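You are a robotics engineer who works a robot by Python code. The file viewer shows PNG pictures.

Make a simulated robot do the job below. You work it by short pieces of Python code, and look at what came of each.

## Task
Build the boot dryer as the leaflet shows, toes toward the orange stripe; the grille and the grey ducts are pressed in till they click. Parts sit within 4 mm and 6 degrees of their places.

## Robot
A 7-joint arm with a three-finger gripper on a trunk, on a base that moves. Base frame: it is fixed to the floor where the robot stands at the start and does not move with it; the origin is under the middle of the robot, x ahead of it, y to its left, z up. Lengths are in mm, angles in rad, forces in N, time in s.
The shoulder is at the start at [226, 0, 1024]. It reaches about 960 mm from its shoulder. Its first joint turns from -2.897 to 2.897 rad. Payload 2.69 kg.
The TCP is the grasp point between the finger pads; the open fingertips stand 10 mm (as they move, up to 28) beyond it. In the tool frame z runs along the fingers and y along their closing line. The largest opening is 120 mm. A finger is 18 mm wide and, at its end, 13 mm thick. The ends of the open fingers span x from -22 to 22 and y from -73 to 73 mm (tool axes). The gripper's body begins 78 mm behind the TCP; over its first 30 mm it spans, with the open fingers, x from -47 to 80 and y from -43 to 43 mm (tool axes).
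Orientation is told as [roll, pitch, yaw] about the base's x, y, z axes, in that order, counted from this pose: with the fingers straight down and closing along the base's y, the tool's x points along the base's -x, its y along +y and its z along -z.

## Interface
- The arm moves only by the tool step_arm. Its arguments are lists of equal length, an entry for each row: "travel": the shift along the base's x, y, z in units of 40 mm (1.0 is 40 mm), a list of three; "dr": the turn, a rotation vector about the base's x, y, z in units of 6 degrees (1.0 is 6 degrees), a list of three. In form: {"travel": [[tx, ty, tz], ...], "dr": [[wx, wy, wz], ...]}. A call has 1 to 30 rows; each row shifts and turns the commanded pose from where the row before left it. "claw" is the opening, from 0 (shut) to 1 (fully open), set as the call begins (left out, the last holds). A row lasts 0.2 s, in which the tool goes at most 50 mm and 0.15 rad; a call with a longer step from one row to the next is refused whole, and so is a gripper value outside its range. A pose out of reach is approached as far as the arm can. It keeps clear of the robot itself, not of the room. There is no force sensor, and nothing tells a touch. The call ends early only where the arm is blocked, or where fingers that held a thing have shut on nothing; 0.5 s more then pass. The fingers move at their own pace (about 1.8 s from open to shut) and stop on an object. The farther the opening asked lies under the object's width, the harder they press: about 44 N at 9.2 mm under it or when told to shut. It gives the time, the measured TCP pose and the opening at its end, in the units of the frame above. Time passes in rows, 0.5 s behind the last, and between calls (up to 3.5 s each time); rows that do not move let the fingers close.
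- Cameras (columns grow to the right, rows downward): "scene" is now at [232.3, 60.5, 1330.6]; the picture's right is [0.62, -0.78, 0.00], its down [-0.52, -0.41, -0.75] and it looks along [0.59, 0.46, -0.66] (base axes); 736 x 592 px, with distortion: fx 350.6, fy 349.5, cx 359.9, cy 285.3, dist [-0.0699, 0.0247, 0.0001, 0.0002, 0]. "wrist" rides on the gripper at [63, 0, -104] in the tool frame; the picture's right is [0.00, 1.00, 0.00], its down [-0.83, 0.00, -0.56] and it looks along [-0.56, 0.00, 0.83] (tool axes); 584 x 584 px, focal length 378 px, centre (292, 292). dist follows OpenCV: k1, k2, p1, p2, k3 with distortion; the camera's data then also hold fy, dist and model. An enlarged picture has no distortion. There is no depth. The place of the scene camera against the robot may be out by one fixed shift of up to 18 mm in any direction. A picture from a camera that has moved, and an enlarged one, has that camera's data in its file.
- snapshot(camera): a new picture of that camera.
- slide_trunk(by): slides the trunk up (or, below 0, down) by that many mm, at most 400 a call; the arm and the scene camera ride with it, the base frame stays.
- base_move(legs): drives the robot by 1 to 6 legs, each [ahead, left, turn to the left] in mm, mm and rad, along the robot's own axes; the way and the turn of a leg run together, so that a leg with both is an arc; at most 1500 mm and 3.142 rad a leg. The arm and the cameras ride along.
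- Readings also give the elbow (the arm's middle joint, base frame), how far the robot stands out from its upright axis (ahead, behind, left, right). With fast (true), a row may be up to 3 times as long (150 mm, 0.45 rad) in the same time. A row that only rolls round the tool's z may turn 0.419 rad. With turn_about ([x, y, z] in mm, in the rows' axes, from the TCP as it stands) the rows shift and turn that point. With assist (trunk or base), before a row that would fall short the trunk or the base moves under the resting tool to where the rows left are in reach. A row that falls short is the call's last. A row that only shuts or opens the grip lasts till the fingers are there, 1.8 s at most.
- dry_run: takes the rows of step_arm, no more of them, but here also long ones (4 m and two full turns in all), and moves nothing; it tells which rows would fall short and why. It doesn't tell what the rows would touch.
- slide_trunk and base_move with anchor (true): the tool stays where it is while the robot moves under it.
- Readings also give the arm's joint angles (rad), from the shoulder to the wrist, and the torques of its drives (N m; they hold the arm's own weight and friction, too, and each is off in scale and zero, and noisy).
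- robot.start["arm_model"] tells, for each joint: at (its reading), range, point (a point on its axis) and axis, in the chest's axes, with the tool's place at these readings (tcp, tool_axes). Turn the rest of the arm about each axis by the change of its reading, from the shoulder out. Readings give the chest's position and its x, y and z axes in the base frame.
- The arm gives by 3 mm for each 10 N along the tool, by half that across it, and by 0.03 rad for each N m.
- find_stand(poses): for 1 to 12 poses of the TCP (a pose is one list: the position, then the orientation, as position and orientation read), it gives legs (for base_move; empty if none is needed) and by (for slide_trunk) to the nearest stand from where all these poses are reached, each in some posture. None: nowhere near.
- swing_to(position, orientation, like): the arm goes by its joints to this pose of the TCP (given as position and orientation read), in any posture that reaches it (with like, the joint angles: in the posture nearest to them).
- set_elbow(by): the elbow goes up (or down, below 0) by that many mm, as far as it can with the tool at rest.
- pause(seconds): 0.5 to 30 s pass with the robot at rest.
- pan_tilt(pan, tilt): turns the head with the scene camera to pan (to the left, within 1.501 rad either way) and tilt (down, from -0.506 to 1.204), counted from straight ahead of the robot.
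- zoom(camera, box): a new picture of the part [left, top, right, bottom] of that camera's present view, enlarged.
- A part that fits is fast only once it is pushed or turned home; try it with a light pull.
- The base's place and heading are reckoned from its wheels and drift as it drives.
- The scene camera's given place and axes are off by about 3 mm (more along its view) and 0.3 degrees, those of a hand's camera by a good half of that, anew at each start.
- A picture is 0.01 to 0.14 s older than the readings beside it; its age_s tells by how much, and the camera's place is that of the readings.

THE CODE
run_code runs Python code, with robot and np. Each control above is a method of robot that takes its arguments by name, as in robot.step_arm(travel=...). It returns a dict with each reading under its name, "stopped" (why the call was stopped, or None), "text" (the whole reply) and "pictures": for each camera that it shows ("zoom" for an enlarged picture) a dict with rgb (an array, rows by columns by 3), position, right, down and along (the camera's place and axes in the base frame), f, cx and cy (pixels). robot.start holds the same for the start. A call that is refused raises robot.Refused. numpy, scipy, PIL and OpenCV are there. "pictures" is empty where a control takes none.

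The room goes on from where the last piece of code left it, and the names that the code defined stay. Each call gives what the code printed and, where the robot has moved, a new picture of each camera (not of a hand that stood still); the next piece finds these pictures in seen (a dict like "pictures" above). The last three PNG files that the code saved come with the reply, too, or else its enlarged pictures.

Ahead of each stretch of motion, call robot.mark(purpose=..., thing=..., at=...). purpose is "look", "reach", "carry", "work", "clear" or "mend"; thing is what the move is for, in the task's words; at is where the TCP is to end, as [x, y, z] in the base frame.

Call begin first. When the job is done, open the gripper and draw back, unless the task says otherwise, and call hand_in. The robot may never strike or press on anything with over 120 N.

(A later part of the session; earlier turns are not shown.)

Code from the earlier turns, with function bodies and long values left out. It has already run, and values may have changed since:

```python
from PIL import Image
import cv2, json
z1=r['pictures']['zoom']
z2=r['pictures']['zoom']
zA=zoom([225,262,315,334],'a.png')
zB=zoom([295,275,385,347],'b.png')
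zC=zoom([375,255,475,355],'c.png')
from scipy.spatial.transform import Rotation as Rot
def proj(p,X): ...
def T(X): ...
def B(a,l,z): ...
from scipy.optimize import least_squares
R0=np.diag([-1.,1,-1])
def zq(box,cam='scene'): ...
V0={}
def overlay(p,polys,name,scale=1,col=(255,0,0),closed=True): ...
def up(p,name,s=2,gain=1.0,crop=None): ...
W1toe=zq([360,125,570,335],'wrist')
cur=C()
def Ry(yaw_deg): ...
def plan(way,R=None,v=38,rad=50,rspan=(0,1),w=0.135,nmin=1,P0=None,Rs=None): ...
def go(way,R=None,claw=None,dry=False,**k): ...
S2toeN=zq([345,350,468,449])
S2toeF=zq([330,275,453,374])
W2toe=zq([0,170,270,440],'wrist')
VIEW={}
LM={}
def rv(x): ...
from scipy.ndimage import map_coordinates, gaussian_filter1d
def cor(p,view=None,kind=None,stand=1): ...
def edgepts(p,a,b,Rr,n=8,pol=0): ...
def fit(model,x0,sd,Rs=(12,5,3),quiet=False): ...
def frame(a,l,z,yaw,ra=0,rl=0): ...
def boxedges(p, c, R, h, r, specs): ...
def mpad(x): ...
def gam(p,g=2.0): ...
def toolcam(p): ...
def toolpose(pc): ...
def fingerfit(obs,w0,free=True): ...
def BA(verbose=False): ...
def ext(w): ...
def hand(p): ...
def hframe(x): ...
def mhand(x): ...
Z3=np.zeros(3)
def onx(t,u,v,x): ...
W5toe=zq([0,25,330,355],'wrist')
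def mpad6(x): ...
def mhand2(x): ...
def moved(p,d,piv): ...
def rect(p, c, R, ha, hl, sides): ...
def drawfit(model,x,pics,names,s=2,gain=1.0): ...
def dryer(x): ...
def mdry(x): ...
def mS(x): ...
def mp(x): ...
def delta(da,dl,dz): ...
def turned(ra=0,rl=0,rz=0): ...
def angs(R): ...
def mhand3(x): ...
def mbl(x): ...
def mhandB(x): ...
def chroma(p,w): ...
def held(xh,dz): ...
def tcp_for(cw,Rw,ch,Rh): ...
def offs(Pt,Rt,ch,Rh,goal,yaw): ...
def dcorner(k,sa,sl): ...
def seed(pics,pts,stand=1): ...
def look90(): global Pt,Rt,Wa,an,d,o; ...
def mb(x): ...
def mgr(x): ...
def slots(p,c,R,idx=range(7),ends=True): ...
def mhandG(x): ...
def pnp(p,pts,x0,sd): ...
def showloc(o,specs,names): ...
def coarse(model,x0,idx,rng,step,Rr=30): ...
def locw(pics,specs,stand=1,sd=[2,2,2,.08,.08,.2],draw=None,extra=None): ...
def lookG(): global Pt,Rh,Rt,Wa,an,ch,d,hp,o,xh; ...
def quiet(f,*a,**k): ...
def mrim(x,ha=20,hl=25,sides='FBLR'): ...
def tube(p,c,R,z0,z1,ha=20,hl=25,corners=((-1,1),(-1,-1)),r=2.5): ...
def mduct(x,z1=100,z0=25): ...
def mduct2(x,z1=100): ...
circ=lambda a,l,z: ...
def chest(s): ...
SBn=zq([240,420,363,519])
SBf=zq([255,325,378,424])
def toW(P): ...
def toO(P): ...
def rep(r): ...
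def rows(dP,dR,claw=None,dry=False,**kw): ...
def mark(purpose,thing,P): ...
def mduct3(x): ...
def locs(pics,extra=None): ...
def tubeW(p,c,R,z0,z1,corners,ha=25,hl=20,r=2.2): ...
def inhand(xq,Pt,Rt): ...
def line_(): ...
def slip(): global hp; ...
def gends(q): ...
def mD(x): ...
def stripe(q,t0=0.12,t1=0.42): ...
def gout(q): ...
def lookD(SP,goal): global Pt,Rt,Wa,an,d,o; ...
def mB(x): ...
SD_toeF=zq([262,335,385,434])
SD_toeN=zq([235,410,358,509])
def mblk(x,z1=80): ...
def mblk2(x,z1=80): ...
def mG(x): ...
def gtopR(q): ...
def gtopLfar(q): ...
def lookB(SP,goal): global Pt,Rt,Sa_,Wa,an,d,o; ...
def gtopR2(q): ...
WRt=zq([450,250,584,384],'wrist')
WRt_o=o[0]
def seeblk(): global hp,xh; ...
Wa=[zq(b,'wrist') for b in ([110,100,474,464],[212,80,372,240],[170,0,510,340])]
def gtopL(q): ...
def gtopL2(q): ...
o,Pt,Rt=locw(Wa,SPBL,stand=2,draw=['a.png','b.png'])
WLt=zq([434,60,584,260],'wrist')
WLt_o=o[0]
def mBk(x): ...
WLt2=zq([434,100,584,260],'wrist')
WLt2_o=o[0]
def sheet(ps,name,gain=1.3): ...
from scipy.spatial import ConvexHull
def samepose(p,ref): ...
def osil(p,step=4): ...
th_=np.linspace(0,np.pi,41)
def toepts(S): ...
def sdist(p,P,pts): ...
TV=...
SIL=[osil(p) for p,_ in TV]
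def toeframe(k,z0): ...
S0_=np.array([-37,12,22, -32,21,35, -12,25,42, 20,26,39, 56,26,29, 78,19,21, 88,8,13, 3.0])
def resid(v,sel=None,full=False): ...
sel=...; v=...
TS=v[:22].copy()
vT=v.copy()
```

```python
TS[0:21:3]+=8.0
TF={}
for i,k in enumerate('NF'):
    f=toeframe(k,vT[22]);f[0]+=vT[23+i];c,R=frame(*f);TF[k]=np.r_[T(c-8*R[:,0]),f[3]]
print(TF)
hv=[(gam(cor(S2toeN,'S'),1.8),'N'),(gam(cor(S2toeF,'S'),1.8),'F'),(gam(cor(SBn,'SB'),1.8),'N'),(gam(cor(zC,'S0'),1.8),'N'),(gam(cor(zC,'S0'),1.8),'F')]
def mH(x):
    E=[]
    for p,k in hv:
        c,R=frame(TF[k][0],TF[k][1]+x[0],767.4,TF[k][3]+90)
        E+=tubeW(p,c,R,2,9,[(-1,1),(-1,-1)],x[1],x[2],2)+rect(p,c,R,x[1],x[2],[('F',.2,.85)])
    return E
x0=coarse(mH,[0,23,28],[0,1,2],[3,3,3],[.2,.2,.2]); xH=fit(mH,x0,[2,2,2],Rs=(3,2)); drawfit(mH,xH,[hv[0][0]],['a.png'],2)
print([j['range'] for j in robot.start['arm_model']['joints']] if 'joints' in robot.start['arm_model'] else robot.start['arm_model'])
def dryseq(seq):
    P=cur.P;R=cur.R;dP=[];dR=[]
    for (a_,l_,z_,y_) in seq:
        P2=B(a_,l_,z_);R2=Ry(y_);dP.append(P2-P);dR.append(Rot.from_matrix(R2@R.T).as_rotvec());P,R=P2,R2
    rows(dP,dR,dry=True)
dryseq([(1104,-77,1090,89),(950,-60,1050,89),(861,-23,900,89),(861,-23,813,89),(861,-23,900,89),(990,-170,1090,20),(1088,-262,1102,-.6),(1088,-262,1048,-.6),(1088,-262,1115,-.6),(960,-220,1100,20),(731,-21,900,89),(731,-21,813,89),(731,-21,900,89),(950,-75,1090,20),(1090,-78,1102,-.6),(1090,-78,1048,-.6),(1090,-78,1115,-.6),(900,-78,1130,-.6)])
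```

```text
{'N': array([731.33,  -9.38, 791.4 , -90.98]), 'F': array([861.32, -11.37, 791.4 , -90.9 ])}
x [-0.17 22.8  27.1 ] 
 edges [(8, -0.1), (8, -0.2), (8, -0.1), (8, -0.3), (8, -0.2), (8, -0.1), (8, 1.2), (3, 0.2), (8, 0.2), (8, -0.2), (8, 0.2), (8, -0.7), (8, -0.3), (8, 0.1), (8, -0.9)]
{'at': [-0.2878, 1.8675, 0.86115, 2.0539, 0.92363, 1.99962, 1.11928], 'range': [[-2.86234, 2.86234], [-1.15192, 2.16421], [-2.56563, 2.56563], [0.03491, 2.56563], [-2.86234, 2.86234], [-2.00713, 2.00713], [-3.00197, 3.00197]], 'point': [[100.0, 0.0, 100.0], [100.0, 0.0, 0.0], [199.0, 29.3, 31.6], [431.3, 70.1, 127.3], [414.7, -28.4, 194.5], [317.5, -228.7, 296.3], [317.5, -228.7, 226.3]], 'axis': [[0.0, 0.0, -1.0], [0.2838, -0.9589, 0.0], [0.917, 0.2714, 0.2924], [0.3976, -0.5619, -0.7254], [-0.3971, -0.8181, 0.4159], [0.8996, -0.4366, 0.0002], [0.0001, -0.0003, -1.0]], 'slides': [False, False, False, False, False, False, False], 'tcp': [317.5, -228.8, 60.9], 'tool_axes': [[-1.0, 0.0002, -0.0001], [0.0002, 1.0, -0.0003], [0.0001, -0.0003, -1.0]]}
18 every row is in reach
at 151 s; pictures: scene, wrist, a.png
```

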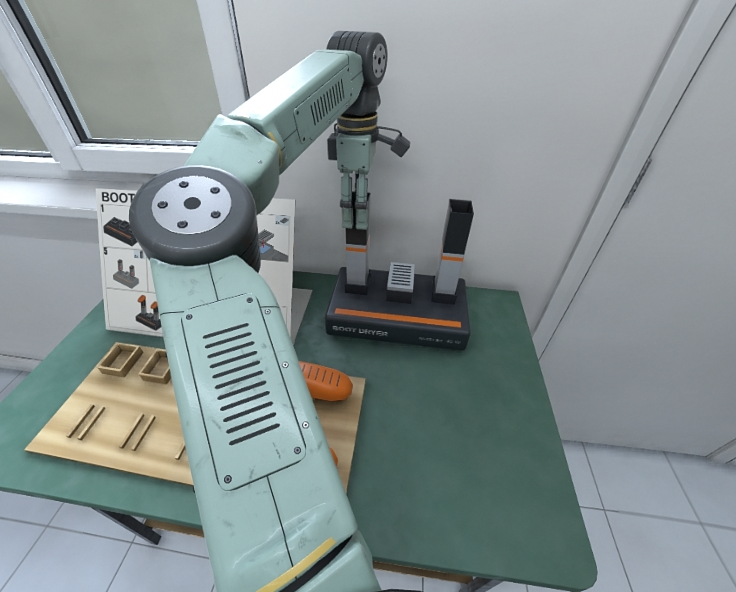

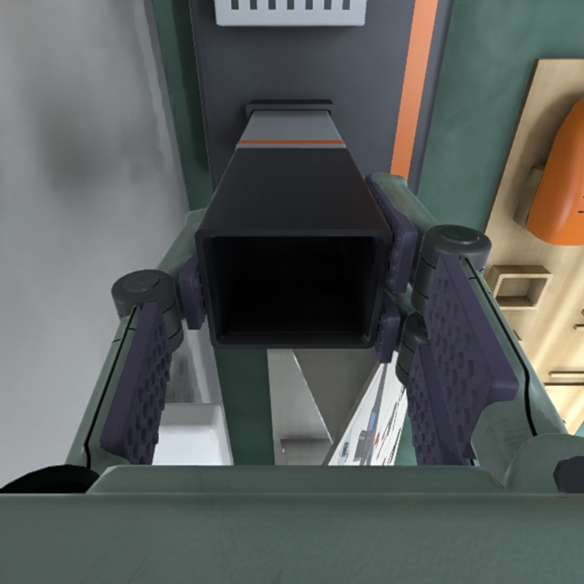

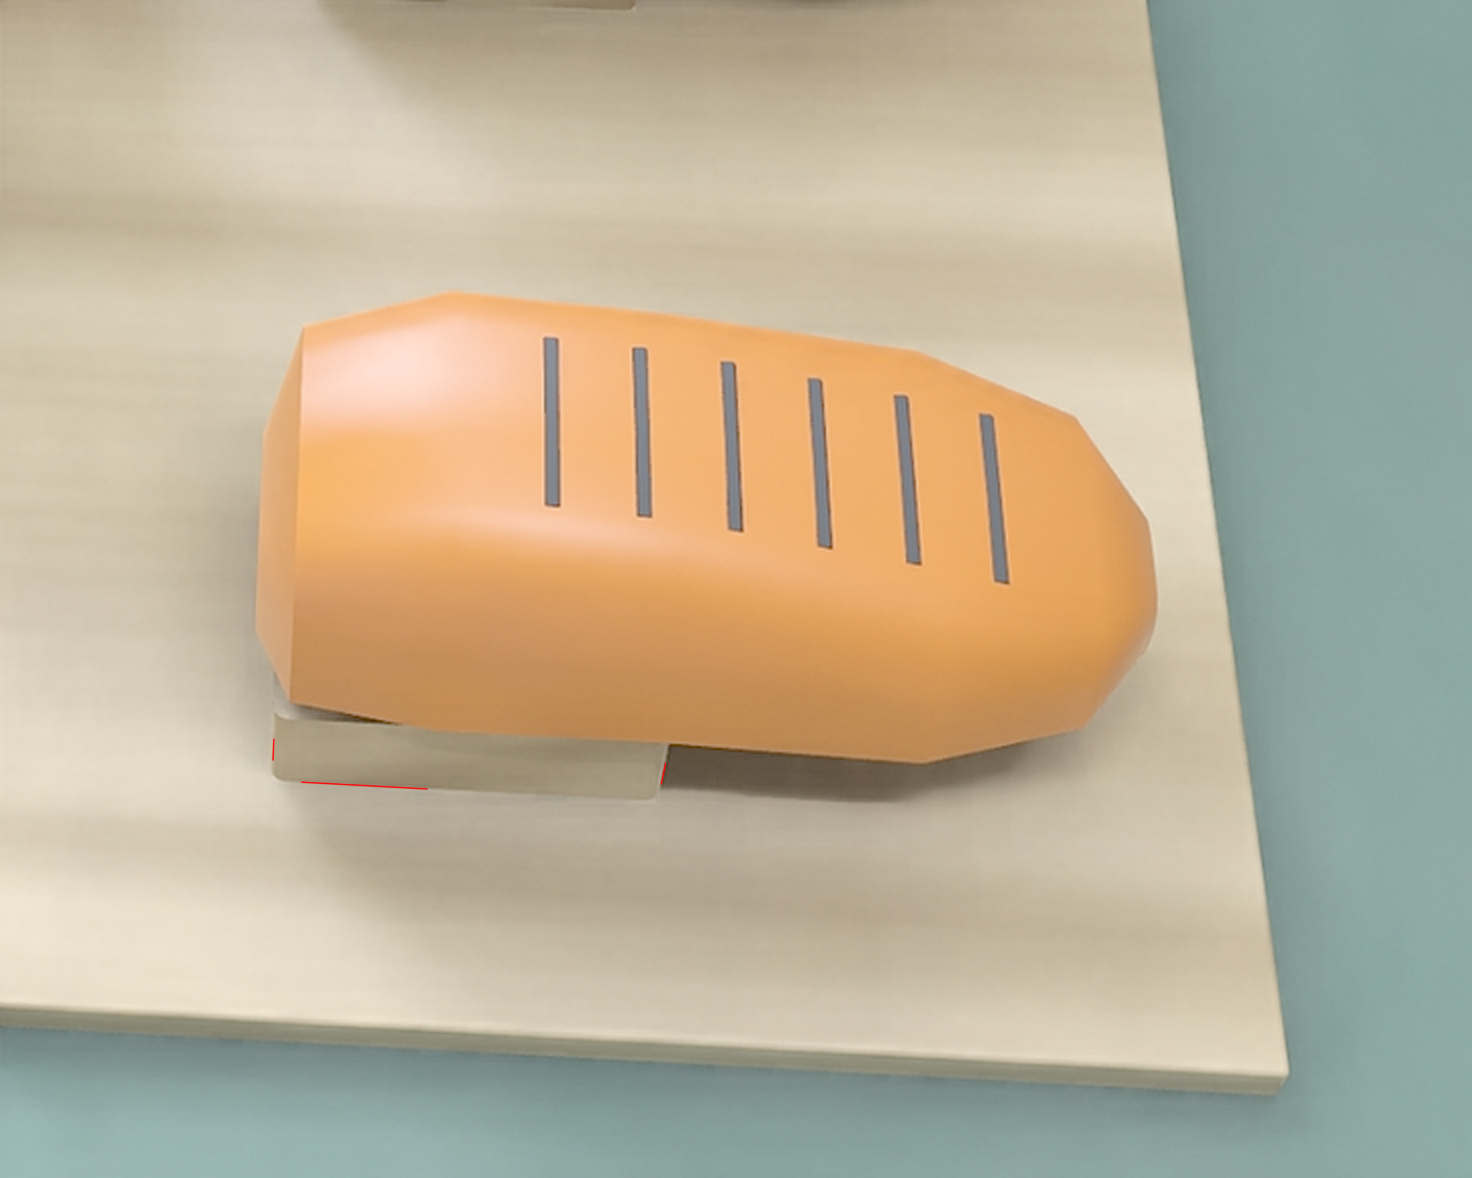

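```python
def toegrip(k):
    c,R=frame(*TF[k]);return c+12*R[:,0]+[0,0,21.6]
G=toegrip('F');g_=T(G);print(g_)
p0=T(cur.P)+[0,0,3]
way=[B(p0[0],p0[1],1092),B(1005,-62,1080),B(g_[0]+.5,g_[1]+1,935),B(g_[0]+.5,g_[1]+1,874)]
R1=Ry(88.4)
print(np.array([T(p) for p in plan(way,R1,rad=28,P0=B(*p0))[2]]))
mark('clear','black duct',B(p0[0],p0[1],1085))
r=quiet(rows,[delta(0,0,3)],[Z3])
r=quiet(rows,[Z3],[Z3],claw=68); assert cur.st['opening']>63
mark('reach','toe',G)
r=go(way,R1,rad=28)
WTh=zq([132,0,452,320],'wrist'); up(WTh,'a.png',2,1.0)
SF_all=zq([330,180,490,309]); SF_R=zq([372,196,495,295]); SF_L=zq([310,188,433,287]); SF_L2=zq([310,186,440,291]); up(SF_all,'b.png',2,1.5)
```

```text
[861.14 -23.37 813.  ]
[[1104.04  -76.81 1013.77]
 [1104.04  -76.81 1022.75]
 [1104.04  -76.81 1040.7 ]
 [1103.91  -76.79 1067.62]
 [1080.9   -73.35 1088.98]
 [1045.63  -68.07 1084.92]
 [1011.05  -62.48 1077.74]
 [ 982.6   -55.81 1057.35]
 [ 957.83  -48.96 1032.29]
 [ 933.05  -42.11 1007.23]
 [ 908.27  -35.26  982.17]
 [ 883.49  -28.41  957.11]
 [ 864.59  -23.18  927.54]
 [ 861.64  -22.37  900.93]
 [ 861.64  -22.37  882.98]
 [ 861.64  -22.37  874.  ]]
t 155.4 stopped None | T [862.32 -22.93 873.6 ] cmd [861.64 -22.37 874.  ] rot err(deg) [ 0.12  0.05 -0.01] open 68.0 
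 q [-1.506, 1.819, 1.468, 2.117, 1.307, 1.531, 0.976] tau [-0.22, 12.71, -8.29, -3.48, 0.02, 0.05, 0.06] elbow [ 552.77  158.86 1115.5 ] chest z 1024.1
at 155 s; pictures: scene, wrist, a.png, b.png
```

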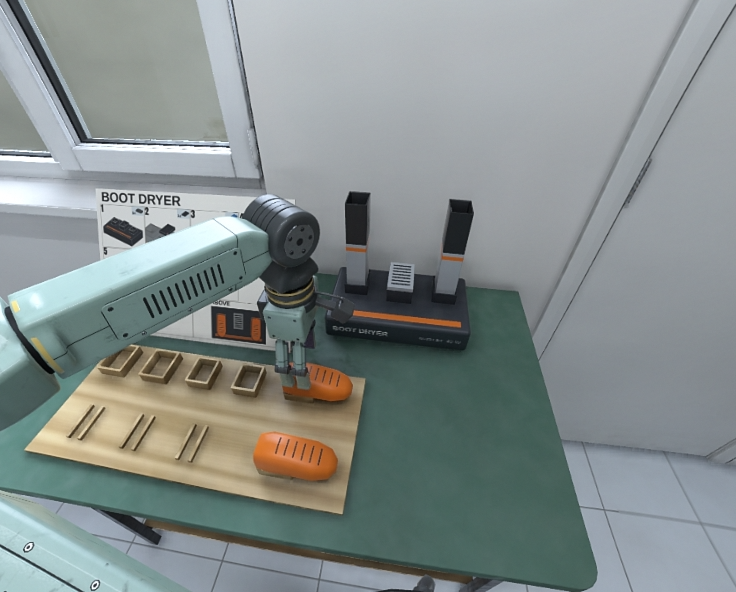

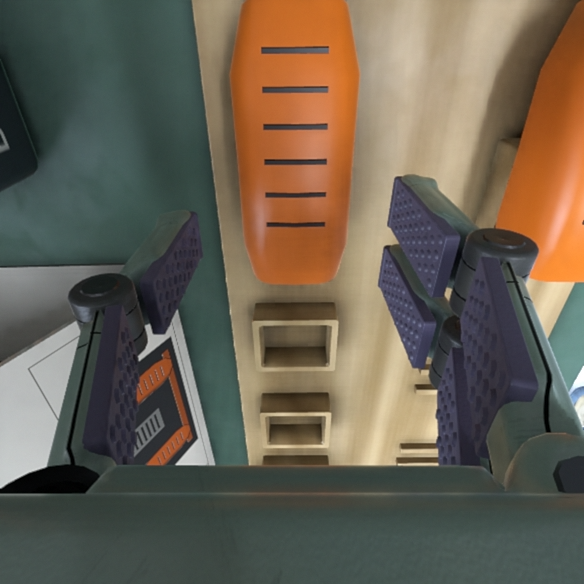

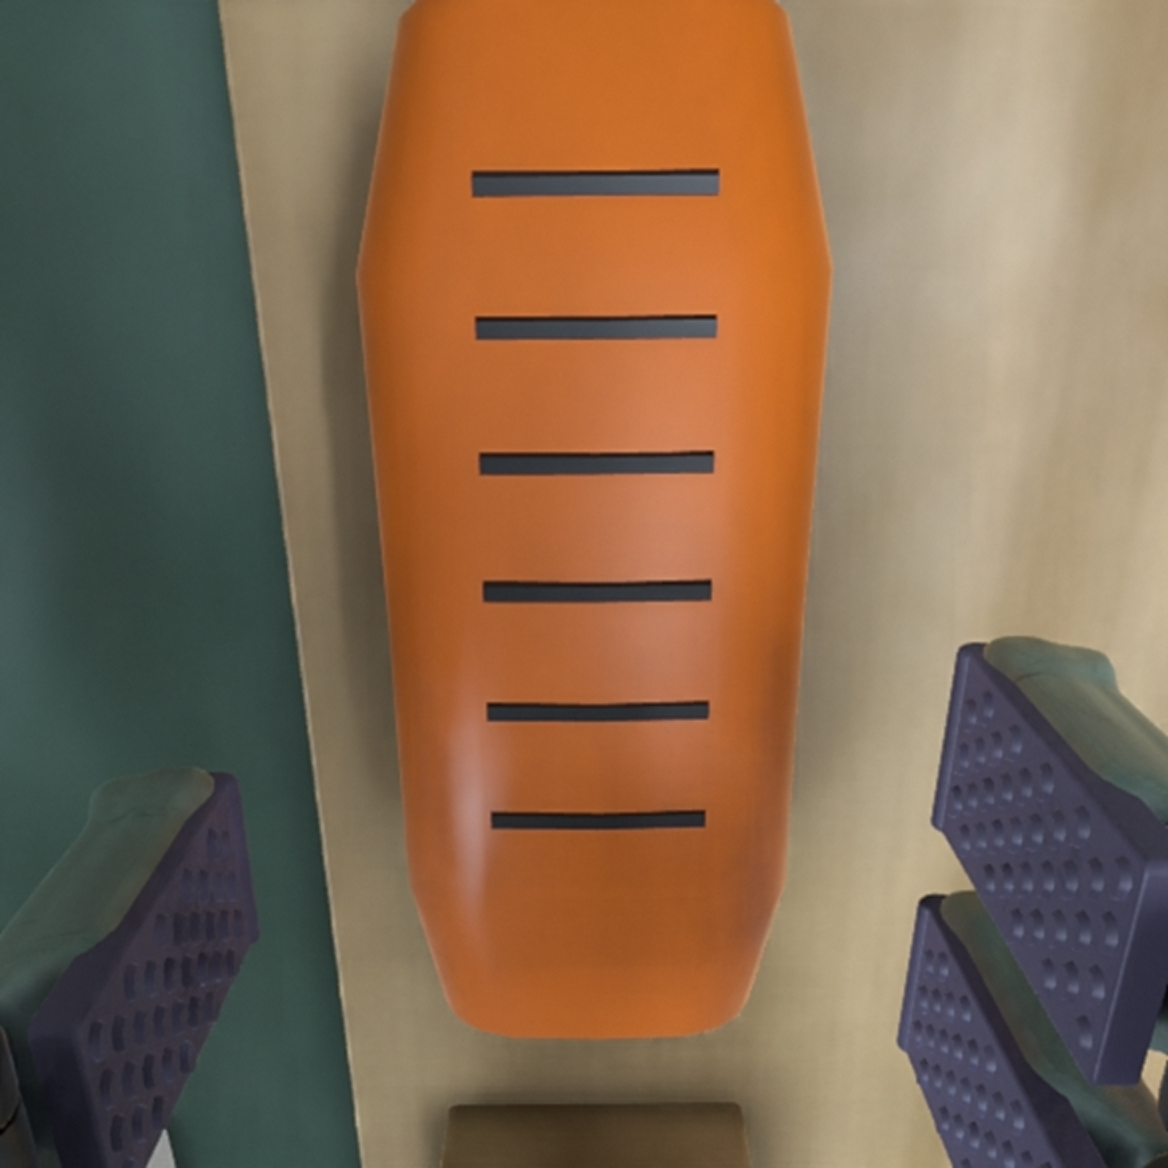

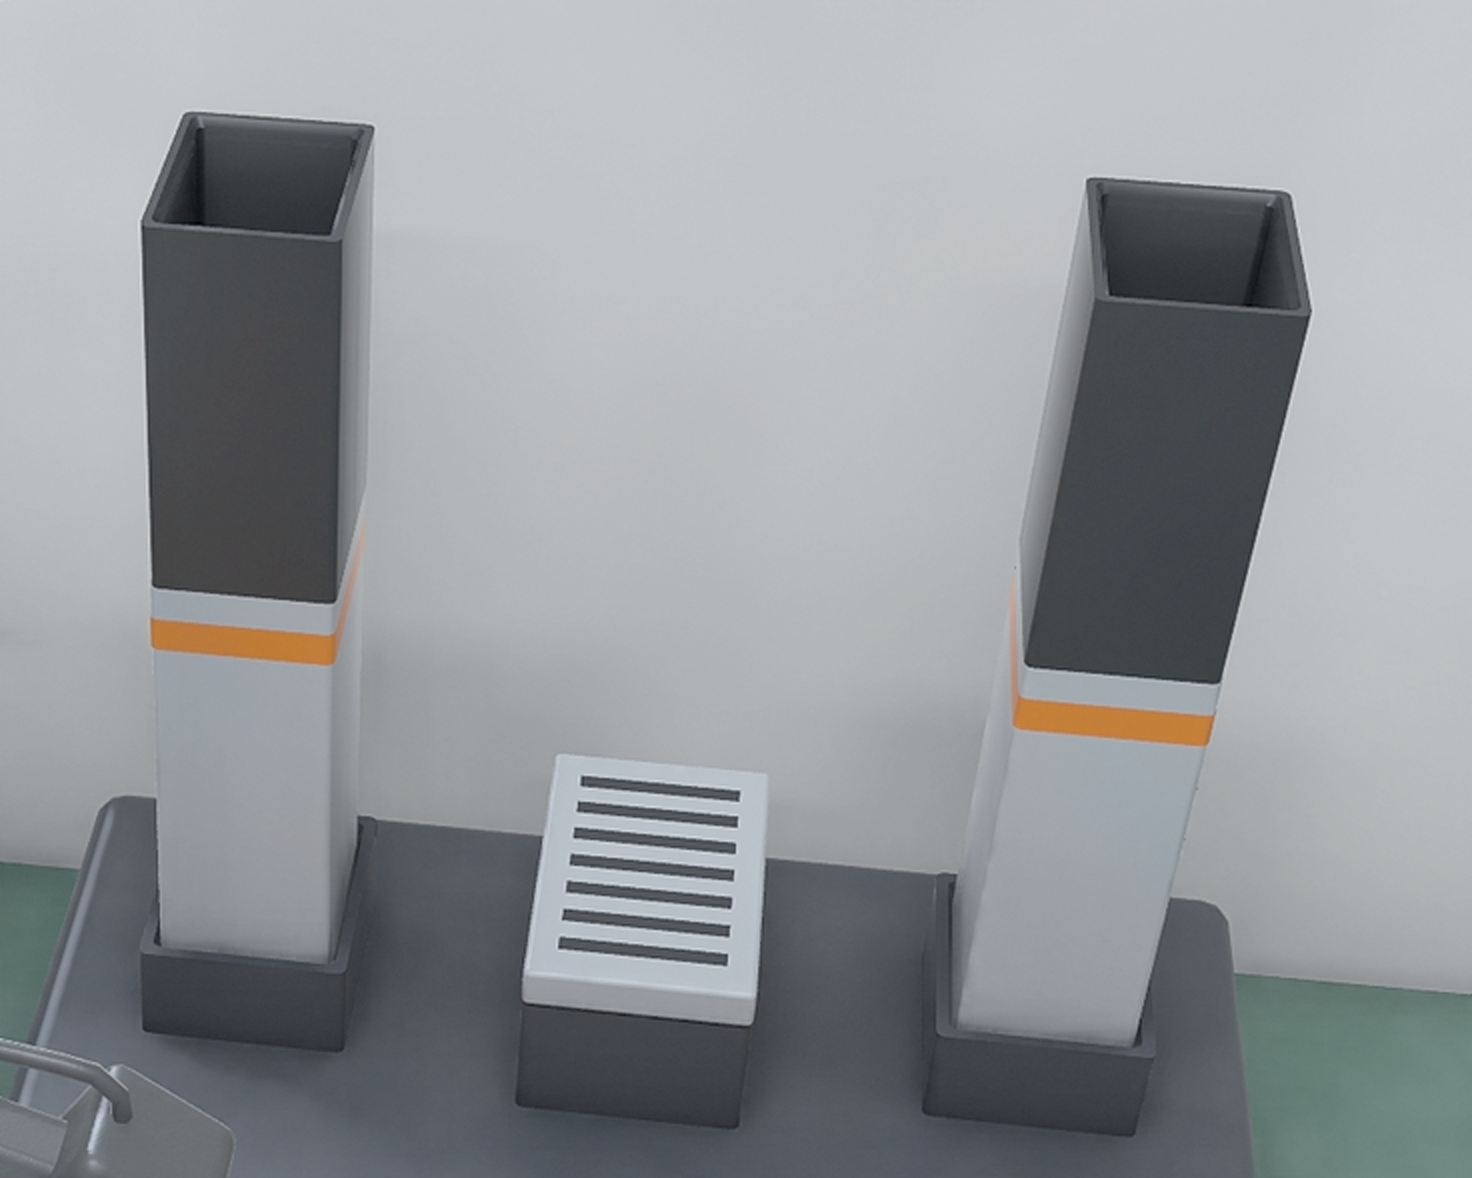

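```python
TP=toepts(TS)*[-1,-1,1]
def tframe(k): return frame(TF[k][0],TF[k][1],TF[k][2],TF[k][3]+180)
def tslots(p,c,R,SZ,hw=1.0,hl_=12.0,idx=range(6),x1=8.0):
    E=[];cam=R.T@(p['position']-c)
    for i in idx:
        x=-x1-12*i;cc=c+R@[x,0,SZ[i]]
        s=['B' if cam[0]<x else 'F']
        if cam[1]<12: s.append(('L',-.7,.7))
        if cam[1]>-12: s.append(('R',-.7,.7))
        E+=rect(p,cc,R,hw,hl_,s)
    return E
def slotim(p): return chroma(p,[1,0,-1])
SZ0=np.array([39.9,38.2,35.7,32.3,29.0,25.0])+0.3
def fit_toe(pics,x0,sd,fr,idx=range(6),silpics=None,Rs=(5,3,2),quiet_=False):
    x0=np.array(x0,float);x=x0.copy();sd=np.array(sd,float);ch_=[slotim(p) for p in pics];sp=pics if silpics is None else silpics;sl=[osil(p,8) for p in sp]
    def model(x):
        c,R=fr(x);return sum([tslots(p,c,R,SZ,SHW,SHL,idx) for p in ch_],[])
    for Rr in Rs:
        E=[edgepts(m[0],*proj(m[0],[m[1],m[2]]),Rr,pol=0) for m in model(x)]
        c,R=fr(x);S_=[s[np.abs(sdist(p,TP@R.T+c,s))<Rr] for p,s in zip(sp,sl)]
        def res(x):
            o_=[];c,R=fr(x)
            for m,e in zip(model(x),E):
                a_,b_=proj(m[0],[m[1],m[2]]);t=(b_-a_)/np.linalg.norm(b_-a_);o_.append((e-a_)@np.array([-t[1],t[0]]))
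            return o_+[0.6*sdist(p,TP@R.T+c,s) for p,s in zip(sp,S_)]
        x=least_squares(lambda x:np.r_[np.concatenate(res(x)),(x-x0)/sd*2],x,loss='soft_l1',x_scale=np.minimum(sd,1)).x
    if not quiet_: print('toe',x,[(len(e),round(float(np.median(e)),1)) if len(e) else 0 for e in res(x)])
    return x
def draw_toe(p,c,R,name,s=2,extra=[]):
    P=TP@R.T+c;h=ConvexHull(proj(p,P));L_=[np.array([m[1],m[2]]) for m in tslots(p,c,R,SZ,SHW,SHL)]+[P[np.r_[h.vertices,h.vertices[0]]]]+extra
    overlay(p,L_,name,s,closed=False)
# slot heights from the calibrated views
sv=[(slotim(cor(S2toeN,'S')),'N'),(slotim(cor(S2toeF,'S')),'F'),(slotim(cor(SBn,'SB')),'N'),(slotim(cor(SBf,'SB')),'F'),(slotim(cor(zC,'S0')),'N'),(slotim(cor(zC,'S0')),'F')]
def mS(x): return sum([tslots(p,*tframe(k),x[:6],x[6],x[7],x1=x[8]) for p,k in sv],[])
xS=fit(mS,np.r_[SZ0,1,12,8],[1]*6+[.3,.01,.01],Rs=(3,2),quiet=True);print(xS)
SZ,SHW,SHL=xS[:6],xS[6],xS[7]
hp=hand(WTh)
def mt(x): return tslots(slotim(hp),*hframe(x),SZ,SHW,SHL)
x0=coarse(mt,[12,0,-82.3,.7,0,0],[0,1,2],[2.5,2.5,2.5],[.25,.25,.5]);print(x0)
xh=fit_toe([hp],x0,[3,3,3,1,.2,.2],hframe); draw_toe(hp,*hframe(xh),'a.png')
sA,sL,sR=locs([SF_all,SF_L,SF_R])
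def mG2(x):
    E=[]
    for i,p in ((0,sL),(1,sR)):
        c,R=frame(x[4*i],x[4*i+1],x[4*i+2],x[4*i+3])
        E+=rect(p,c,R,25,20,'FBLR')+rect(p,c,R,23.1,18.1,'F')
    return E
xK=fit(mG2,np.r_[1102.3,-78.3,1030.7,-.7,1100.2,-262.1,1030.7,-.7],[.3,2,2,.3]*2,Rs=(4,2)); drawfit(mG2,xK,[sL,sR],['b.png','c.png'],1)
```

```text
[40.34 38.74 36.13 32.76 29.42 25.45  0.96 12.    8.03]
[ 10.75   1.75 -82.8    0.7    0.     0.  ]
toe [ 10.77   1.52 -82.85   0.44  -0.05  -0.03] [(8, 0.0), (8, 0.0), (8, 0.0), (8, 0.1), (8, -0.2), (8, 0.0), (8, 0.0), (8, 0.0), (8, 0.0), (8, 0.0), (8, 0.0), (8, 0.0), (8, 0.0), (8, -0.2), (8, 0.0), (8, -0.2), (8, -0.2), (8, 0.0), (143, -0.1)]
scene shift [-0.05 -0.11]
x [1102.31  -78.68 1030.97   -0.73 1100.21 -261.65 1030.86   -0.72] 
 edges [(8, 0.2), (8, -0.3), (8, -0.0), (8, -0.0), (8, 0.2), (8, 0.0), (8, -0.3), (8, -0.0), (8, 0.0), (8, 0.0)]
at 155 s; pictures: a.png, b.png, c.png
```

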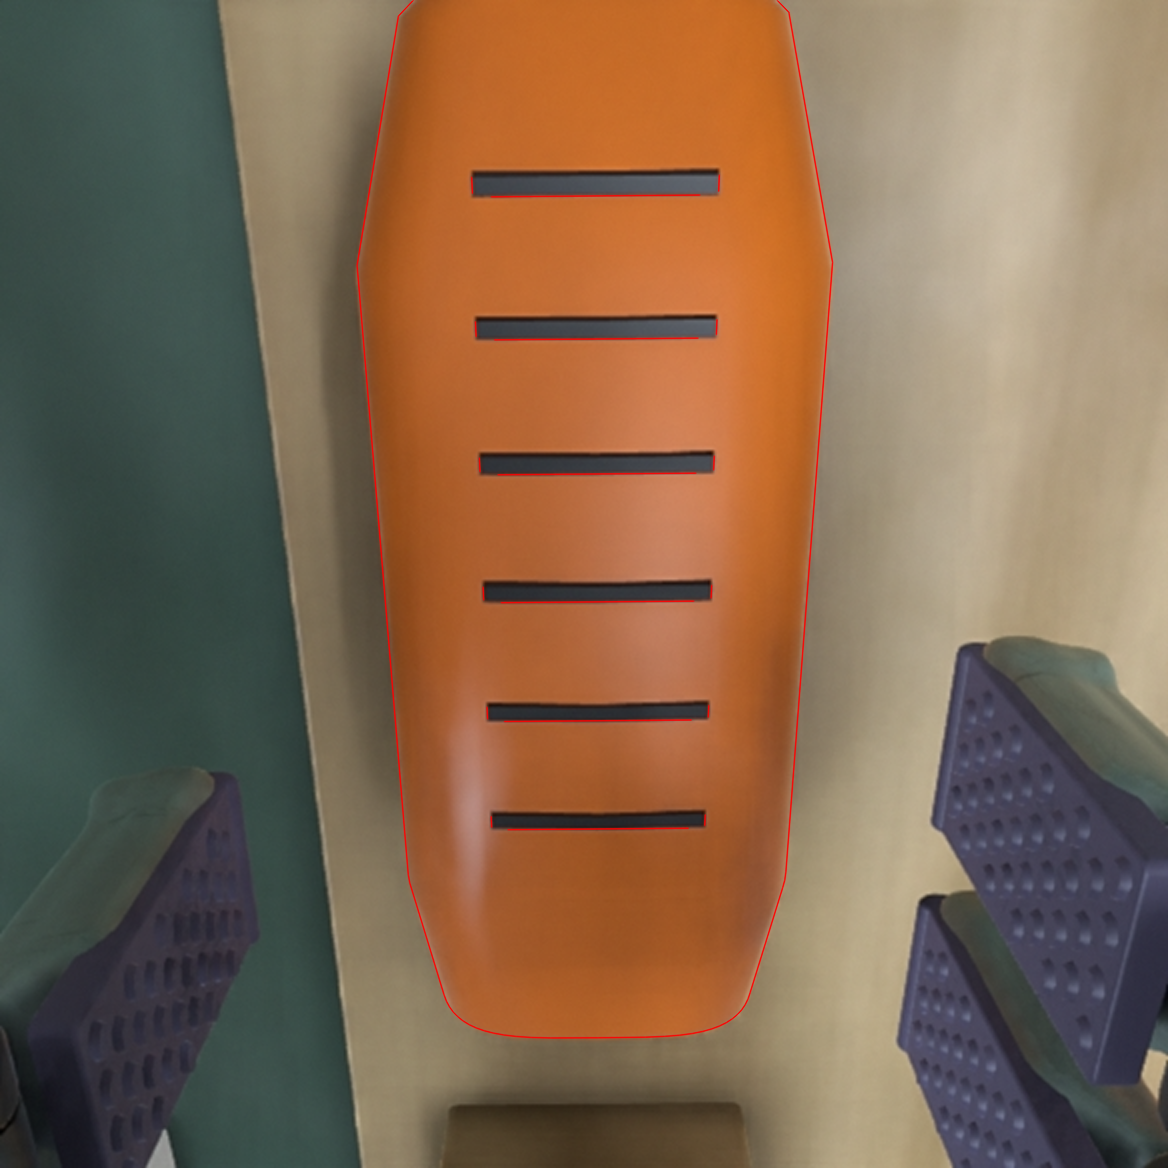

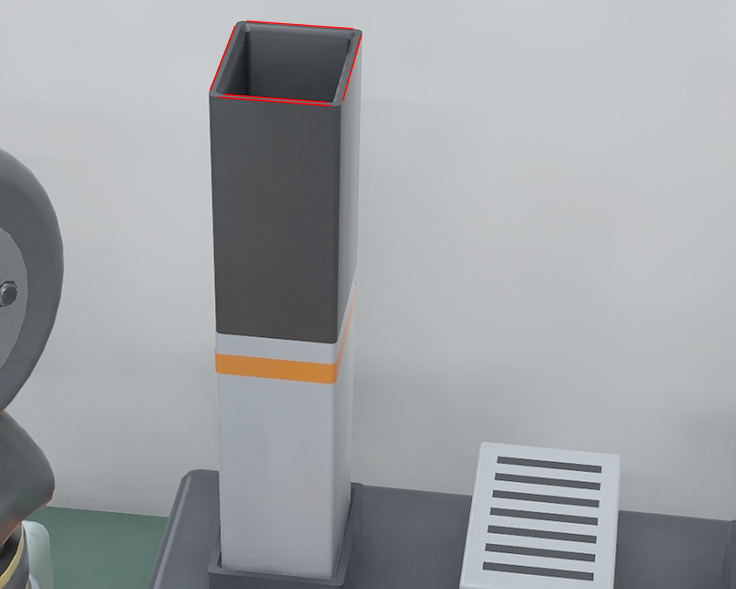

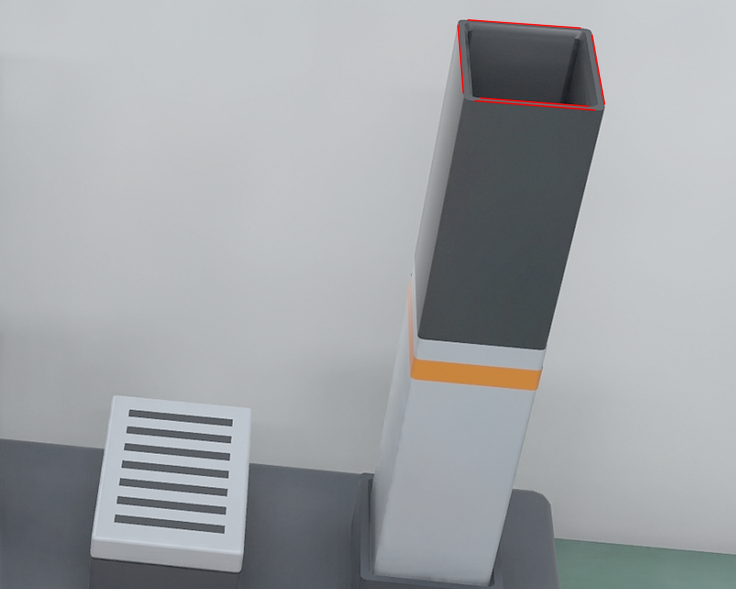

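```python
kl=B(*xK[:3]); kr=B(*xK[4:7])
RH=cur.R@R0
tgt=cur.P+RH@np.array([0,xh[1]*0.75,0])+[0,0,xh[2]+21.0]
mark('reach','toe',tgt)
r=go([tgt],v=20)
def seetoe(g=[12,0,-21.5,.5,0,0],sd=[3,3,3,1,1,1]):
    global hp,xh,WTg
    WTg=zq([92,0,492,400],'wrist'); hp=hand(WTg)
    x0=coarse(mt,g,[0,1,2],[3,2.5,2.5],[.25,.25,.5])
    xh=fit_toe([hp],x0,sd,hframe); draw_toe(hp,*hframe(xh),'a.png',1)
seetoe()
if abs(xh[1])<2.0:
    r=rows([RH@np.array([0,xh[1]*0.8,0])]+[Z3]*2,[Z3]*3,claw=41) if abs(xh[1])>0.8 else rows([Z3],[Z3],claw=41)
    seetoe(np.r_[xh[0],0,xh[2:]])
```

```text
t 156.9 stopped None | T [860.92 -24.04 812.  ] cmd [860.49 -22.34 812.15] rot err(deg) [ 0.12  0.05 -0.01] open 68.0 
 q [-1.496, 1.751, 1.6, 2.15, 1.435, 1.452, 0.948] tau [-0.58, 12.65, -8.07, -1.97, 0.12, -0.06, 0.02] elbow [ 556.39  162.14 1086.9 ] chest z 1024.1
toe [ 10.31  -0.32 -21.47   0.33  -0.11  -0.77] [(8, -0.2), (4, 0.1), (2, -0.4), (8, 0.6), (4, 0.5), (2, -0.7), (8, 0.1), (6, 0.4), (8, -0.9), (8, 0.3), (2, 0.1), (6, -0.2), (8, 0.2), (6, -0.5), (1, 0.7), (8, -0.8), (5, 1.1), (2, -0.3), (107, -0.0)]
t 157.8 stopped None | T [860.79 -24.09 812.  ] cmd [860.49 -22.34 812.15] rot err(deg) [ 0.12  0.05 -0.01] open 50.6 
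 q [-1.496, 1.751, 1.6, 2.15, 1.435, 1.452, 0.948] tau [-0.27, 13.26, -8.29, -2.46, 0.03, 0.03, 0.04] elbow [ 556.39  162.14 1086.9 ] chest z 1024.1
toe [ 12.01   0.22 -21.57   0.39  -0.14  -0.19] [(8, 0.1), (8, 0.0), (8, -0.0), (8, 0.1), (8, 0.0), (8, -0.0), (8, 0.0), (8, 0.0), (8, 0.0), (8, 0.0), (8, 0.0), (8, 0.3), (8, 0.0), (8, -0.2), (8, 0.3), (8, -0.3), (8, -0.5), (8, 0.3), (138, -0.1)]
at 158 s; pictures: scene, wrist, a.png
```

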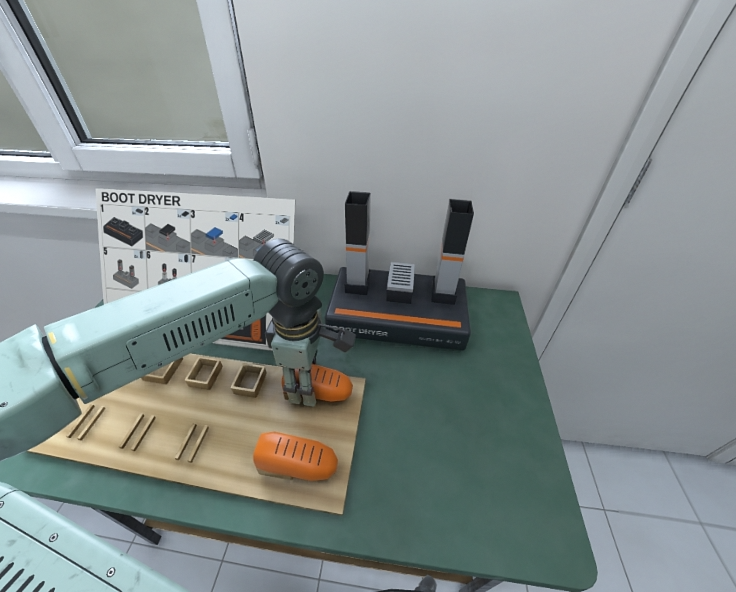

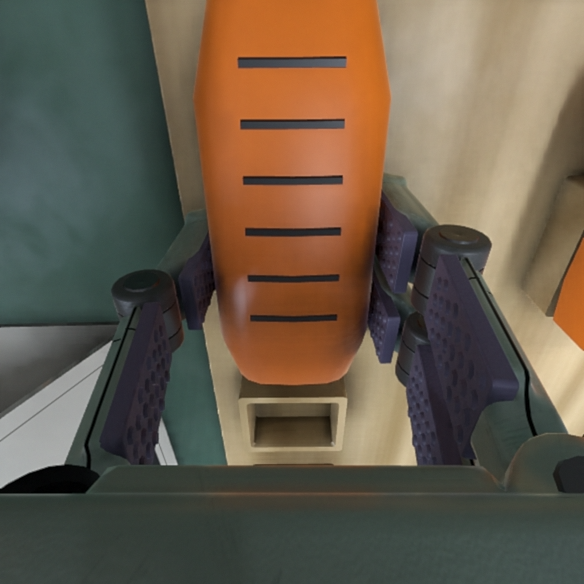

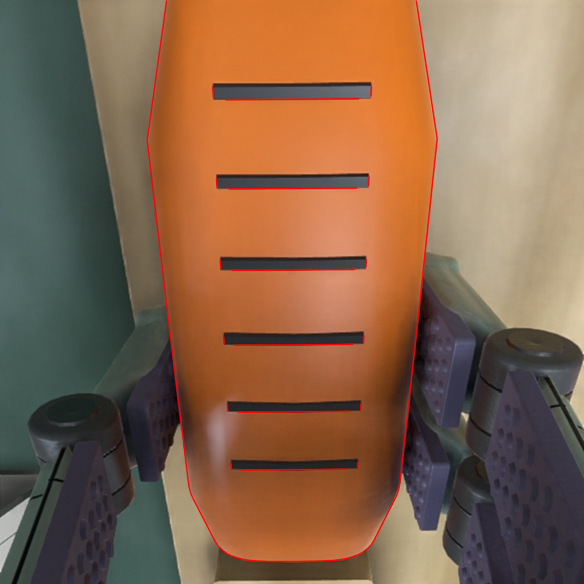

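```python
ch,Rh=held(xh,-24)
RK=frame(0,0,0,xK[7])[1]
Pg,Rg=tcp_for(kr+[0,0,11],RK,ch,Rh); print(T(Pg),angs(Rg@R0))
Pg2=Pg+delta(1.0,0.5,0); Rg2=Rg
p0=T(cur.P)
way=[B(p0[0]+.5,p0[1]-2,p0[2]+100),B(985,-215,1092),Pg2+delta(0,0,18),Pg2]
kw=dict(rad=45,rspan=(0.14,0.86))
go(way,Rg2,dry=True,**kw)
print(np.array([T(p) for p in plan(way,Rg2,**kw)[2]]))
mark('carry','toe',Pg-[0,0,11+24])
r=go(way,Rg2,**kw)
seetoe(xh)
Wf=robot.snapshot(camera='wrist')['pictures']['wrist']; up(Wf,'b.png',2,1.6)
Sa_=zq([400,165,523,264]); up(Sa_,'c.png',2,1.6)
```

```text
[1088.26 -261.69 1087.46] [-1.1   0.14  0.19]
20 every row is in reach
[[ 860.49  -22.34  812.15]
 [ 860.53  -22.48  819.52]
 [ 860.61  -22.78  834.27]
 [ 860.72  -23.22  856.39]
 [ 861.77  -25.18  885.75]
 [ 867.33  -33.97  913.2 ]
 [ 877.5   -49.71  935.82]
 [ 890.04  -69.    954.28]
 [ 902.66  -88.4   972.58]
 [ 915.27 -107.79  990.87]
 [ 927.89 -127.19 1009.17]
 [ 940.51 -146.59 1027.47]
 [ 953.12 -165.99 1045.77]
 [ 965.74 -185.38 1064.06]
 [ 981.35 -204.2  1080.44]
 [1002.74 -220.83 1091.85]
 [1028.32 -234.19 1097.59]
 [1055.12 -246.06 1100.9 ]
 [1075.29 -255.   1100.53]
 [1087.18 -260.26 1094.32]
 [1089.26 -261.19 1087.46]]
t 162.3 stopped None | T [1088.73 -263.62 1089.1 ] cmd [1089.26 -261.19 1087.46] rot err(deg) [-0.02  0.04  0.28] open 50.6 
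 q [-0.398, 1.998, 1.384, 0.942, 1.314, 1.965, 2.513] tau [-0.6, 20.67, -6.58, -2.17, 0.05, -0.02, 0.01] elbow [ 803.61  -94.42 1176.2 ] chest z 1023.8
toe [ 11.95   0.26 -21.63   0.4   -0.05  -0.06] [(8, 0.1), (8, 0.0), (8, -0.0), (8, 0.1), (8, 0.0), (8, -0.0), (8, 0.3), (8, -0.0), (8, 0.1), (8, 0.1), (8, -0.0), (8, -0.0), (8, -0.2), (8, -0.0), (8, -0.0), (8, -0.3), (8, -0.0), (8, -0.0), (137, -0.1)]
at 162 s; pictures: scene, wrist, a.png, b.png, c.png
```

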